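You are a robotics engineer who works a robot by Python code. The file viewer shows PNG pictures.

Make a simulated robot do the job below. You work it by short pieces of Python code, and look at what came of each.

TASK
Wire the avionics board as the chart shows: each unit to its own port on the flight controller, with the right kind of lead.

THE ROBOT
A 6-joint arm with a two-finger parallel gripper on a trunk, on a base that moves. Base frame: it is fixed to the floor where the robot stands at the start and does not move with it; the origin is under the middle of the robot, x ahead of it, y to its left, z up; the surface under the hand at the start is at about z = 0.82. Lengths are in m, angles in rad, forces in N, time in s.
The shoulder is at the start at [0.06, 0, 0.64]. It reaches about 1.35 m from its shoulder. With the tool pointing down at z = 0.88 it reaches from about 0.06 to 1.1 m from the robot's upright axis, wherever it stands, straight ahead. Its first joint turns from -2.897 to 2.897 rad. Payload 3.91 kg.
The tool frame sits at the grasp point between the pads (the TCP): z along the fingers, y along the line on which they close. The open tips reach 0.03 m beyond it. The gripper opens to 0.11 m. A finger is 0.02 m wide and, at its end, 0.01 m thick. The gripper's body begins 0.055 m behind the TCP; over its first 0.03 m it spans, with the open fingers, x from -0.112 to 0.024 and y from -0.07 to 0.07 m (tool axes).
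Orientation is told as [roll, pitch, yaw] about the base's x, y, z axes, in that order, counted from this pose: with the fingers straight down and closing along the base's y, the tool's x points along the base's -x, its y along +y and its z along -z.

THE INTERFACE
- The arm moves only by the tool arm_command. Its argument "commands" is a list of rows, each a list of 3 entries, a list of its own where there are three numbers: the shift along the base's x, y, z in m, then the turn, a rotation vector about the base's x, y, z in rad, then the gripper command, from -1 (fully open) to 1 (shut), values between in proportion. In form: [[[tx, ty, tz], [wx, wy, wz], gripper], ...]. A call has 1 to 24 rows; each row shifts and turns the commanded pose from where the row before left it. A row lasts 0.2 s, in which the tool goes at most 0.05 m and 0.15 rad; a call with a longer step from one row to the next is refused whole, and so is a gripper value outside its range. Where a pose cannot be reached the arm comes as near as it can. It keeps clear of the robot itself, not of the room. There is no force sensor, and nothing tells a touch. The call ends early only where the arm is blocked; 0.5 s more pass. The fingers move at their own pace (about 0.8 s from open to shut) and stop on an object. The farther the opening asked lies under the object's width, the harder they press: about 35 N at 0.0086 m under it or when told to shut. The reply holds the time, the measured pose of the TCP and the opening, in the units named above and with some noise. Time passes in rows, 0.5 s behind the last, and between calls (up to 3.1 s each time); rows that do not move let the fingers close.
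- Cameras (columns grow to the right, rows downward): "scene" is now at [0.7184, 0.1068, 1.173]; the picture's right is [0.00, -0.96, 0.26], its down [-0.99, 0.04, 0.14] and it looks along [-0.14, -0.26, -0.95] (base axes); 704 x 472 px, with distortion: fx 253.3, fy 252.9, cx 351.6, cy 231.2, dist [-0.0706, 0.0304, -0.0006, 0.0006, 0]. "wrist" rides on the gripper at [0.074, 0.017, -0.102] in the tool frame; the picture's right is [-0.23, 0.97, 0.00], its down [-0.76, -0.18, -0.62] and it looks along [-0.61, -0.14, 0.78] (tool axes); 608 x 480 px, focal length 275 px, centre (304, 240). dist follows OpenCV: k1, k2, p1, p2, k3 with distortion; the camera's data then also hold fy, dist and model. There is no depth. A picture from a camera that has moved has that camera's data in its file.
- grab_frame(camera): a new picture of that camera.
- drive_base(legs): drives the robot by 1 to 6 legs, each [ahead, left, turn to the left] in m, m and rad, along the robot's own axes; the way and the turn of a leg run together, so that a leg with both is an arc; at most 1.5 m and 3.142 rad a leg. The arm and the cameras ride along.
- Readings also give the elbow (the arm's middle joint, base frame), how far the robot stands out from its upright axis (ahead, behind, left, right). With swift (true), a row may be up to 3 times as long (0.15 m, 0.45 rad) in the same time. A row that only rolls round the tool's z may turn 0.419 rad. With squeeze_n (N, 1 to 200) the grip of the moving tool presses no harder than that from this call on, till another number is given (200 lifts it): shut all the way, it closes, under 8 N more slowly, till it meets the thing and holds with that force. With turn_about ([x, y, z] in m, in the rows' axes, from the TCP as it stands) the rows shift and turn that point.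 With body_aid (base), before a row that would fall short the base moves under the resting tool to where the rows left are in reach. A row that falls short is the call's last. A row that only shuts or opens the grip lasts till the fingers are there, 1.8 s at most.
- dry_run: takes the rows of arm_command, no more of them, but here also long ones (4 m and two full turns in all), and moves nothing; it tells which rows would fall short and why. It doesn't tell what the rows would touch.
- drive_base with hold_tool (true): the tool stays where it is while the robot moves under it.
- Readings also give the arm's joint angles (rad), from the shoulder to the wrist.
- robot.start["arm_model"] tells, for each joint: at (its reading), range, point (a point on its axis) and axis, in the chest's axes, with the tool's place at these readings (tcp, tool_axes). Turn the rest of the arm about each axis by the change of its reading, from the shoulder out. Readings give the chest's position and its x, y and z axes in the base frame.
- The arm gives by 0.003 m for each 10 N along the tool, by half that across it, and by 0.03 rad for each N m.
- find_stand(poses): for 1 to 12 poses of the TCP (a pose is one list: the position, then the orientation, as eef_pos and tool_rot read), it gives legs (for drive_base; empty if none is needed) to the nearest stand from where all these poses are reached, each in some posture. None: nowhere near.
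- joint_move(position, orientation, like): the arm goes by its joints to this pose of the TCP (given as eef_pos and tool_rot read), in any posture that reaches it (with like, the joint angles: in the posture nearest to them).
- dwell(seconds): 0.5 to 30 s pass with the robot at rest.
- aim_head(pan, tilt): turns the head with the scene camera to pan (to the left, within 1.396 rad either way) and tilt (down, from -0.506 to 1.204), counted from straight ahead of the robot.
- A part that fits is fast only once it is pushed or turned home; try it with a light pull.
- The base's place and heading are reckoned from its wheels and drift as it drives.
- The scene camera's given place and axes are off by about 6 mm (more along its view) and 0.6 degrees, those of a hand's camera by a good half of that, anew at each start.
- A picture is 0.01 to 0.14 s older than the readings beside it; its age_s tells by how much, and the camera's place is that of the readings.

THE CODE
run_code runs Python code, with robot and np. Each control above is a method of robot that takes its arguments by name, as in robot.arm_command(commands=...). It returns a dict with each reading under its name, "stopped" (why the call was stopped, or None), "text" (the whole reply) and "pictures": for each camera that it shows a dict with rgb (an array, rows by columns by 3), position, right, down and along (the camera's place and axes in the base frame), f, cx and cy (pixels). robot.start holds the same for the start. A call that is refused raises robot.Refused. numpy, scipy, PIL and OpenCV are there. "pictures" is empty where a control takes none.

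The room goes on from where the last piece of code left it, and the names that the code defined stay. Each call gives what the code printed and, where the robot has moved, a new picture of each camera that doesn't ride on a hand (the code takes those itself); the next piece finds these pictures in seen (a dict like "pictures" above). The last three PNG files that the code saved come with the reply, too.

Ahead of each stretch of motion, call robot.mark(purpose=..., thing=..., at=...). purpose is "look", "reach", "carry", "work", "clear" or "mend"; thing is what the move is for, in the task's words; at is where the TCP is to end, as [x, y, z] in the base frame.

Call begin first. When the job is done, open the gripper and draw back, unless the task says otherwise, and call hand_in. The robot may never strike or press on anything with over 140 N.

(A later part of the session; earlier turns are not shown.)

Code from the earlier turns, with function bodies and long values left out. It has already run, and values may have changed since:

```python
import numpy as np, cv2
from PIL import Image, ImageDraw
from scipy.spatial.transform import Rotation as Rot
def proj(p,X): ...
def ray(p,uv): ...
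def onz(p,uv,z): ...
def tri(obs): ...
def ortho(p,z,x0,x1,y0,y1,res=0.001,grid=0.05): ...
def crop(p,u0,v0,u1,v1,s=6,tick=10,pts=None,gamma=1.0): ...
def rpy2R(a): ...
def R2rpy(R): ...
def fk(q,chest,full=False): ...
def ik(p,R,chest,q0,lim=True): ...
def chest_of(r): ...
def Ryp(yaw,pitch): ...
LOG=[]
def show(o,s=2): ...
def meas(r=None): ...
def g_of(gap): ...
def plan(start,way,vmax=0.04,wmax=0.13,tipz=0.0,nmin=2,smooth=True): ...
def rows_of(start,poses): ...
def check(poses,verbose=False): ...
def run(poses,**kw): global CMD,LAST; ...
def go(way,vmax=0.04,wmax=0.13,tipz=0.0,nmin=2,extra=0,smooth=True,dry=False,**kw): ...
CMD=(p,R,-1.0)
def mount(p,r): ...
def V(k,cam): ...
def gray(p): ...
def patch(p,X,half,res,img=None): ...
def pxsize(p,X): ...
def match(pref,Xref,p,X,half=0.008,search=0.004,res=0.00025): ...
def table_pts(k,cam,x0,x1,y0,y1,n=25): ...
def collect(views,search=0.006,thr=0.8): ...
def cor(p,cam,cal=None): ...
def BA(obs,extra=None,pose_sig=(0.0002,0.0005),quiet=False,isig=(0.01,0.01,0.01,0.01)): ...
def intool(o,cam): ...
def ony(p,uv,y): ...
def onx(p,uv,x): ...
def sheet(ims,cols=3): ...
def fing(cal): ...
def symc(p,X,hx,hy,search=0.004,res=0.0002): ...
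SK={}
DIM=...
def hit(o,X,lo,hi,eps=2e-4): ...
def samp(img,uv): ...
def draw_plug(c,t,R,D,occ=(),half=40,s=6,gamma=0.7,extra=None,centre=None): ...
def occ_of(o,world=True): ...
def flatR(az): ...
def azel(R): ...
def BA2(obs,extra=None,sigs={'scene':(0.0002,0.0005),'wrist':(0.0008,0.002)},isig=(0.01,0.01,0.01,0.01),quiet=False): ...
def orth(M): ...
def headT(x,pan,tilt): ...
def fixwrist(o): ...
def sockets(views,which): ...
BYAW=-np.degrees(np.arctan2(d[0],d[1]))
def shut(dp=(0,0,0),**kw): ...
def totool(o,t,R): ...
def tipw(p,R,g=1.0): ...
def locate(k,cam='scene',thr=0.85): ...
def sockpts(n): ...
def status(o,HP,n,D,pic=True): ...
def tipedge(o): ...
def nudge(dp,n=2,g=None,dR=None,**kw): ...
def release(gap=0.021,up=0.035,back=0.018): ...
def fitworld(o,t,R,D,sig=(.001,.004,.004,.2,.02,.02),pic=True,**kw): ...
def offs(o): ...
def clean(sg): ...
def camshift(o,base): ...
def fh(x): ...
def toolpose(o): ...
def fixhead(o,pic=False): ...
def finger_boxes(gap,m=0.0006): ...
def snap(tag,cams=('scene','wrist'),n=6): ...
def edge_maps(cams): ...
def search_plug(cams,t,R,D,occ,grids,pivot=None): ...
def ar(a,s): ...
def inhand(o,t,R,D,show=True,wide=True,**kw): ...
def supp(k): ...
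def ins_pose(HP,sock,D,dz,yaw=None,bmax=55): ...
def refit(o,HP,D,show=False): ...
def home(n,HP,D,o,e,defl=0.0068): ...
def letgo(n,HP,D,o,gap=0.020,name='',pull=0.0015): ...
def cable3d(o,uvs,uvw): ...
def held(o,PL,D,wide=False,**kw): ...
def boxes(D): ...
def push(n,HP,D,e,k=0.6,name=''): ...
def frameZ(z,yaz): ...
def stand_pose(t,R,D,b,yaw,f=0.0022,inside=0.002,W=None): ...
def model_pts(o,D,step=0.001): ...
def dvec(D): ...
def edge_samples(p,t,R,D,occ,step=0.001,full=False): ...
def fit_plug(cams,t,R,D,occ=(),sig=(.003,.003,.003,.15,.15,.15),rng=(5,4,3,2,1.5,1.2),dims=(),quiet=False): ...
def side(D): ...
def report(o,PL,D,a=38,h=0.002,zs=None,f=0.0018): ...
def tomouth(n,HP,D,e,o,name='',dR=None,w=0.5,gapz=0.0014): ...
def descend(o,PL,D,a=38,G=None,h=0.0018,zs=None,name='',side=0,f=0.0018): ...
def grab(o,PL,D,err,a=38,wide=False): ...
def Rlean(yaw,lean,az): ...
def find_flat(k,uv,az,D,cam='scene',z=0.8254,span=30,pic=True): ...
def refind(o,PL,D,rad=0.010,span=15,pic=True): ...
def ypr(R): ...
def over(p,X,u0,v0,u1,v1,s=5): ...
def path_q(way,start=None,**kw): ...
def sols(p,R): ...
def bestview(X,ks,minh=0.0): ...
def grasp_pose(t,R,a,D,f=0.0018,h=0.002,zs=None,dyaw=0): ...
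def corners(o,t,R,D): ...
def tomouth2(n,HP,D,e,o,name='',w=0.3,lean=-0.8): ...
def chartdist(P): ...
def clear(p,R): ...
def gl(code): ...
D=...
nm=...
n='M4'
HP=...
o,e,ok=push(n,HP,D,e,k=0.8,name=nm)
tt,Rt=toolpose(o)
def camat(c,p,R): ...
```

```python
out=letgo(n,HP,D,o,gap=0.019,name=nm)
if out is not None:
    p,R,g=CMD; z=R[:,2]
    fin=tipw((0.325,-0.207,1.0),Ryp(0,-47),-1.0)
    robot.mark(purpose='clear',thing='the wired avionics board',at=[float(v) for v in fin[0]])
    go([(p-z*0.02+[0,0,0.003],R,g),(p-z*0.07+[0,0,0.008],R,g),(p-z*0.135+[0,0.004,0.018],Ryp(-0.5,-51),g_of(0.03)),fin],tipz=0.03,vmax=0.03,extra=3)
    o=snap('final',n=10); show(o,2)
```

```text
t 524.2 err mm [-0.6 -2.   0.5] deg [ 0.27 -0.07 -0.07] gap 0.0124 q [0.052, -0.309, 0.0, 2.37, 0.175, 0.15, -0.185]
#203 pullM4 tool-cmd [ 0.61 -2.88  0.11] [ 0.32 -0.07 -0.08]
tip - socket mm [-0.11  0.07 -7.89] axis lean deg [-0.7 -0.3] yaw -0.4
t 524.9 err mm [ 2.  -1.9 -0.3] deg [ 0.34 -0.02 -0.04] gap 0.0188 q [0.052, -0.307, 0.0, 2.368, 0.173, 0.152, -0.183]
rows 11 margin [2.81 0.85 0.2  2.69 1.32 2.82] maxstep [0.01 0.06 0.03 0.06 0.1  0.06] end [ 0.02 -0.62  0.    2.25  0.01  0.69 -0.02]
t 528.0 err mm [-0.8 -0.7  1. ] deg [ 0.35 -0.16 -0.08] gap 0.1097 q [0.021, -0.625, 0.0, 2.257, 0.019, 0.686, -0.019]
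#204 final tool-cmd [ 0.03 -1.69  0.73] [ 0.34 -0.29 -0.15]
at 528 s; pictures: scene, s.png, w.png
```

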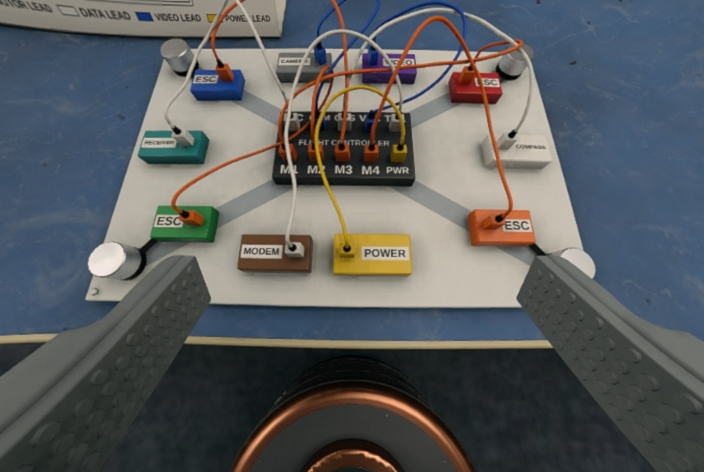

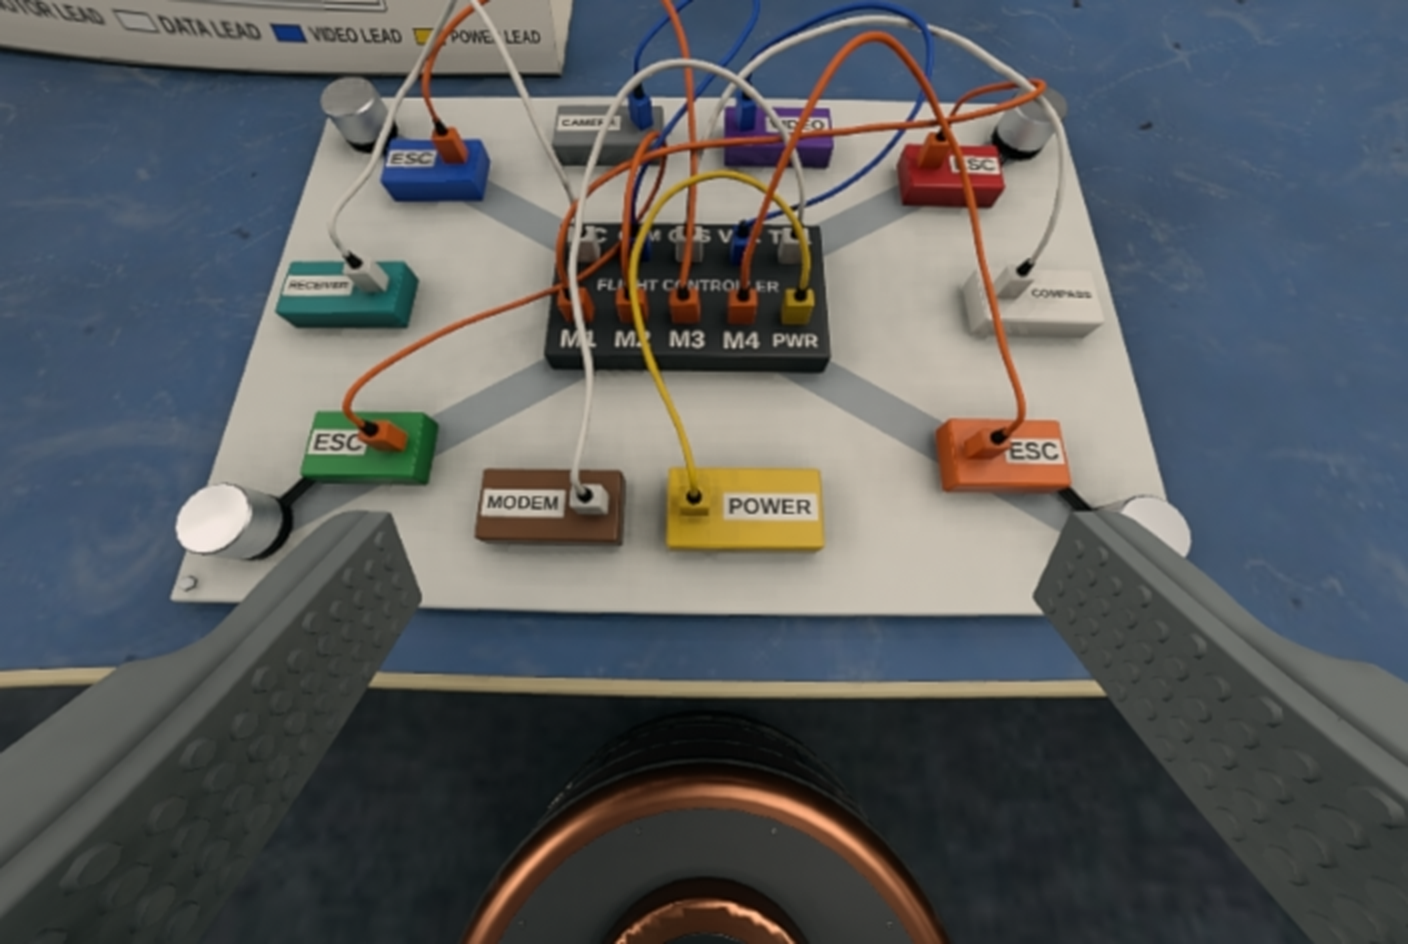

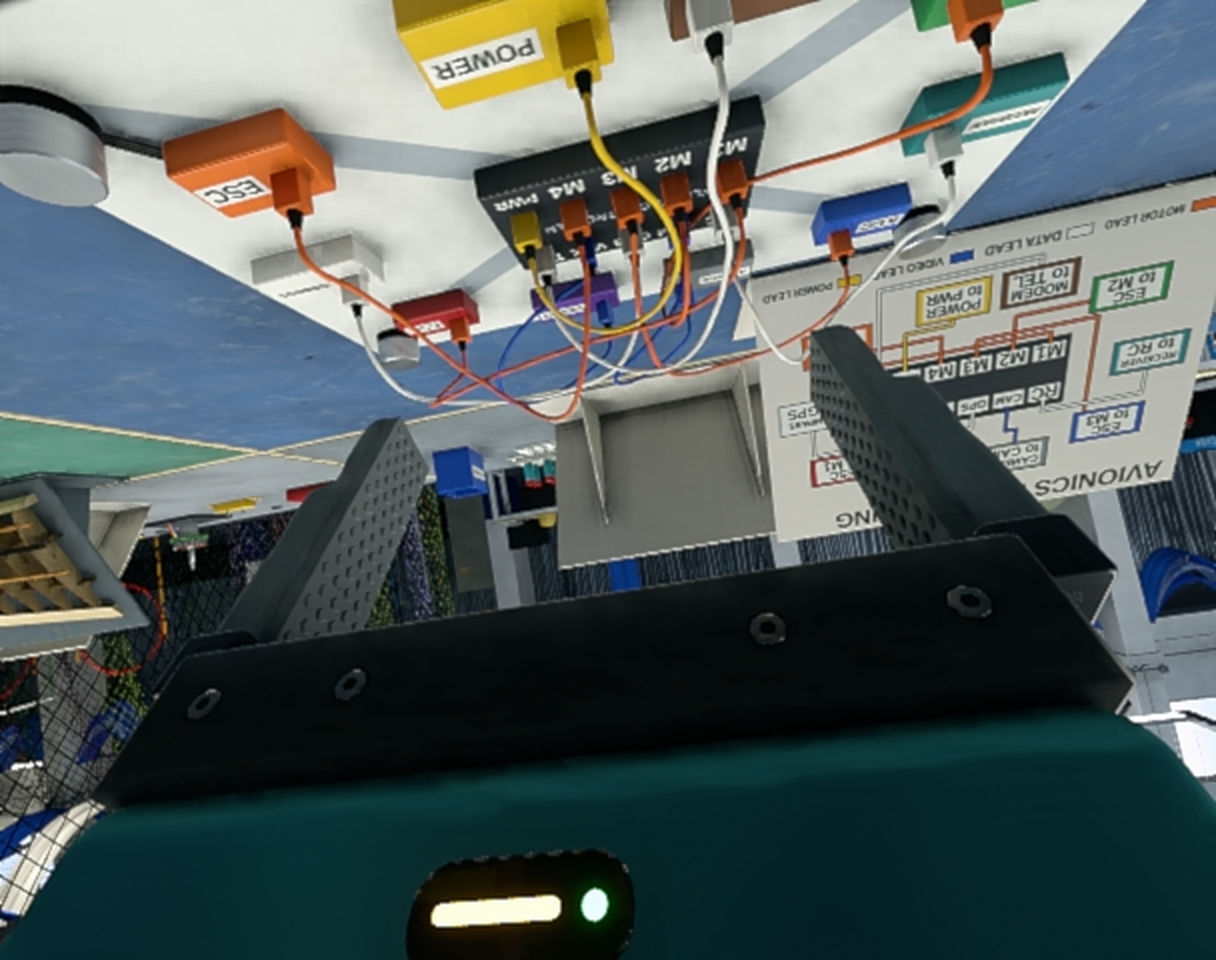

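```python
print(DIM.keys())
kind={'RC':'data','GPS':'data','TEL':'data','uRX':'data','uCOMPASS':'data','uMODEM':'data','CAM':'video','VTX':'video','uCAMERA':'video','uVIDEO':'video','PWR':'power','uPOWER':'power'}
from PIL import ImageDraw
def tile(p,k,s=9,half=16):
    Dk=DIM[kind.get(k,'motor')]; c=SK[k]
    Rz=Rot.from_euler('z',BYAW,degrees=True).as_matrix()
    W,H,L=Dk['W'],Dk['H'],Dk['L']
    P=np.array([c+Rz@[sx*H/2,sy*W/2,z] for z in (0,L) for sx,sy in ((-1,-1),(-1,1),(1,1),(1,-1))]+[c+[0,0,L+Dk['rl']]])
    uv=proj(p,P); m=uv.mean(0); u0,v0=int(m[0]-half),int(m[1]-half)
    im=Image.fromarray(p['rgb']).crop((u0,v0,u0+2*half,v0+2*half)).resize((2*half*s,2*half*s),Image.BICUBIC); d=ImageDraw.Draw(im)
    for u,v in uv:
        x,y=(u-u0+0.5)*s,(v-v0+0.5)*s; d.ellipse([x-2,y-2,x+2,y+2],fill=(255,0,255))
    d.text((3,3),k,fill=(255,255,0)); return im
try:
    for c,fn,h,s in (('scene','a.png',16,9),('wrist','b.png',21,7)):
        p=cor(o[c],c); sheet([tile(p,k,s,h) for k in SK],5).save(fn)
except Exception as ex: print(repr(ex))
Image.fromarray(o['scene']['rgb']).crop((130,0,580,290)).resize((1800,1160),Image.LANCZOS).save('c.png')
```

```text
dict_keys(['data', 'motor', 'power', 'video'])
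at 528 s; pictures: a.png, b.png, c.png
```

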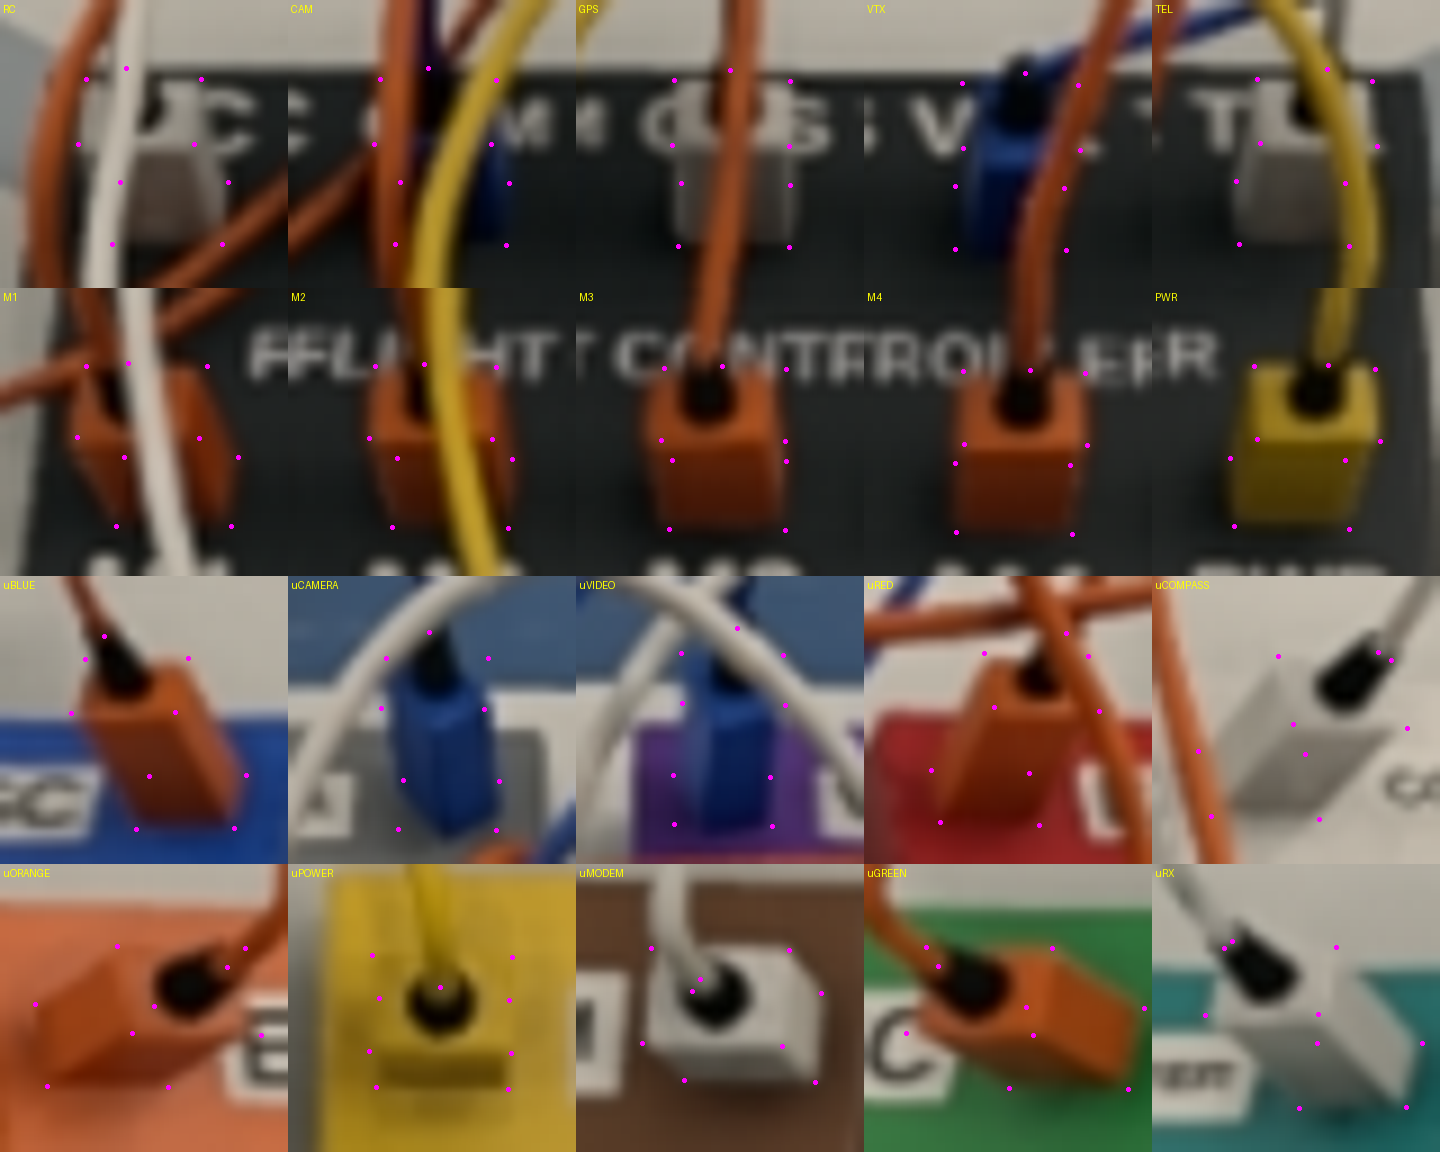

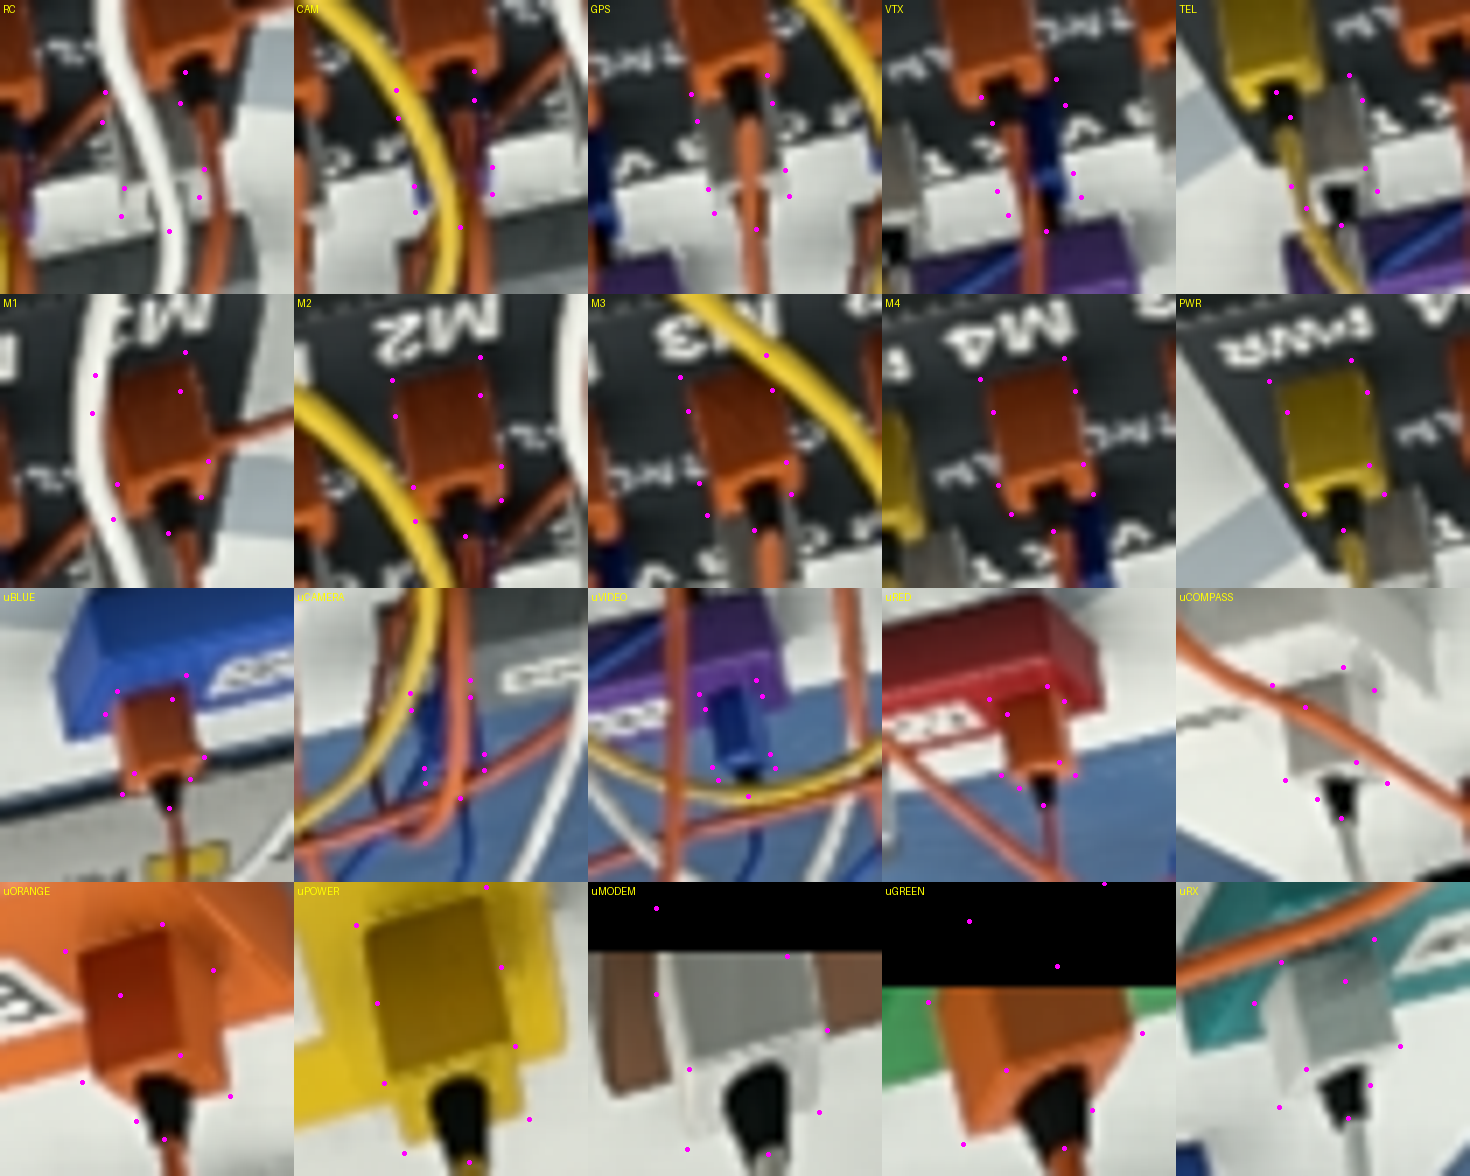

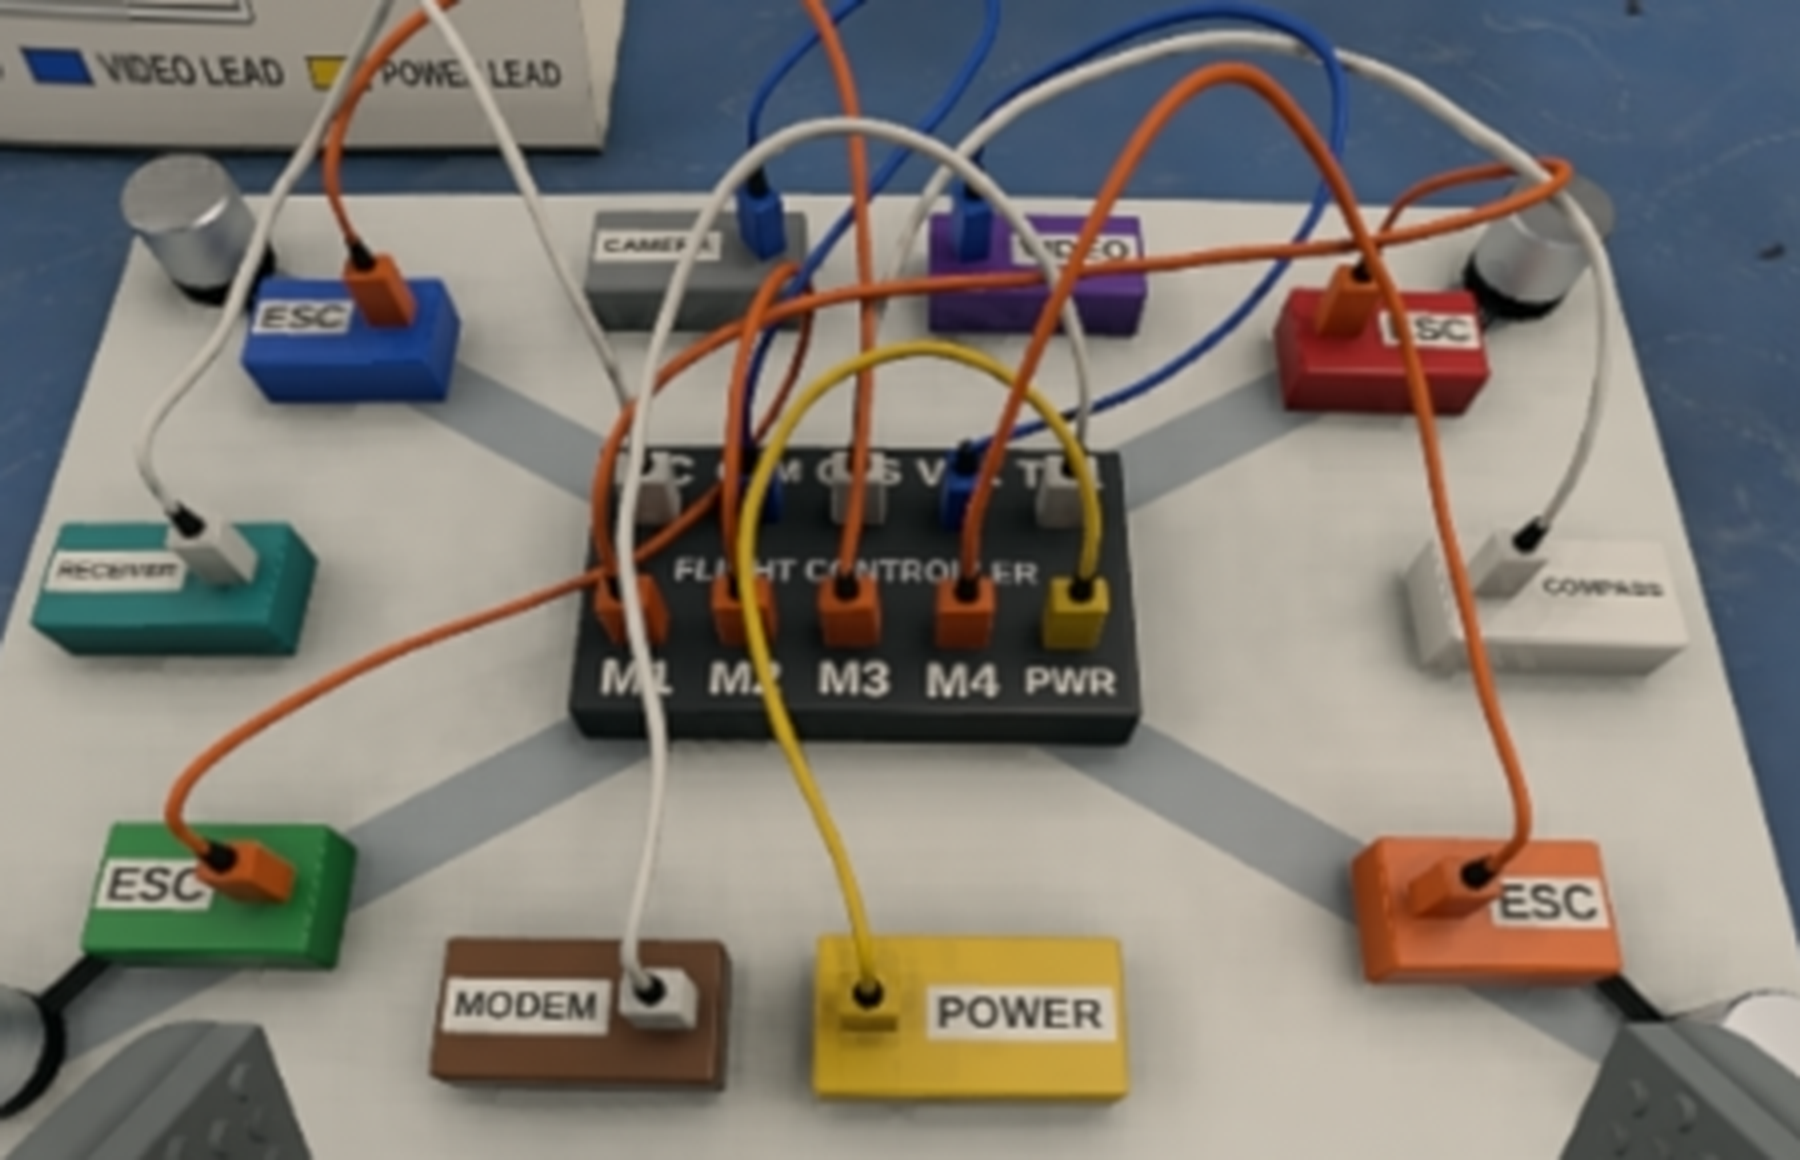

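```python
print(DIM['video'])
def tile2(p,k,yaw,s=9,half=16):
    Dk=DIM[kind.get(k,'motor')]; c=SK[k]
    Rz=Rot.from_euler('z',BYAW+yaw,degrees=True).as_matrix()
    W,H,L=Dk['W'],Dk['H'],Dk['L']
    P=np.array([c+Rz@[sx*H/2,sy*W/2,z] for z in (0,L) for sx,sy in ((-1,-1),(-1,1),(1,1),(1,-1))]+[c+[0,0,L+Dk['rl']]])
    uv=proj(p,P); m=uv.mean(0); u0,v0=int(m[0]-half),int(m[1]-half)
    im=Image.fromarray(p['rgb']).crop((u0,v0,u0+2*half,v0+2*half)).resize((2*half*s,2*half*s),Image.BICUBIC); d=ImageDraw.Draw(im)
    for u,v in uv:
        x,y=(u-u0+0.5)*s,(v-v0+0.5)*s; d.ellipse([x-2,y-2,x+2,y+2],fill=(255,0,255))
    d.text((3,3),k,fill=(255,255,0)); return im
T=[]
for k in (203,199):
    p=cor(LOG[k]['scene'],'scene')
    T+=[tile2(p,'VTX',90,5,36),tile2(p,'CAM',0,5,36),tile2(p,'uVIDEO',80,8,22),tile2(p,'uCAMERA',-45,8,22)]
sheet(T,4).save('a.png')
p=cor(LOG[203]['scene'],'scene')
sheet([tile2(p,k,0,5,36) for k in ('RC','GPS','TEL','M1','M2','M3','M4','PWR')],4).save('b.png')
```

```text
{'W': 0.0139, 'H': 0.0097, 'L': 0.0179, 'nw': 0.0043, 'nh': 0.0043, 'nl': 0.0078, 'round': True, 'r0': 0.00345, 'r1': 0.0019, 'rl': 0.007}
at 528 s; pictures: a.png, b.png
```

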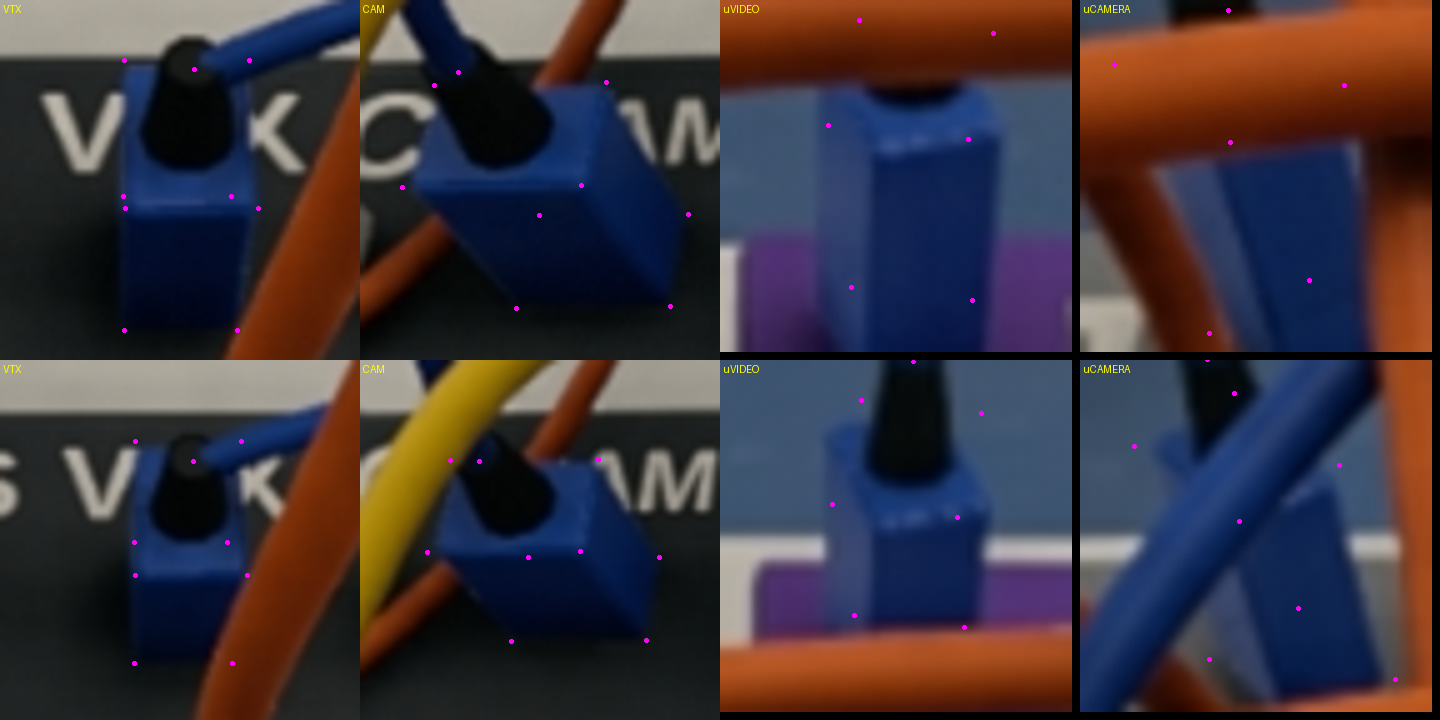

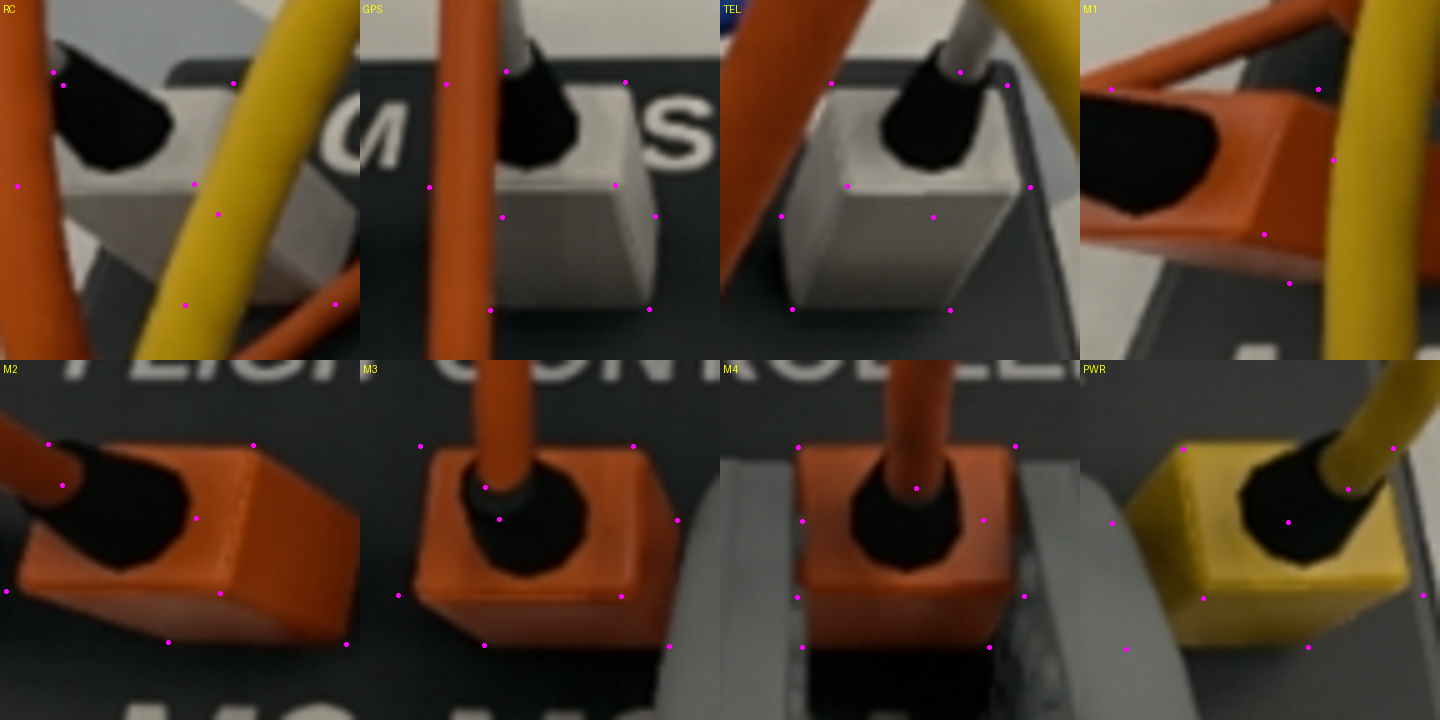

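Request:
hand_in()

```text
Handed in.
```

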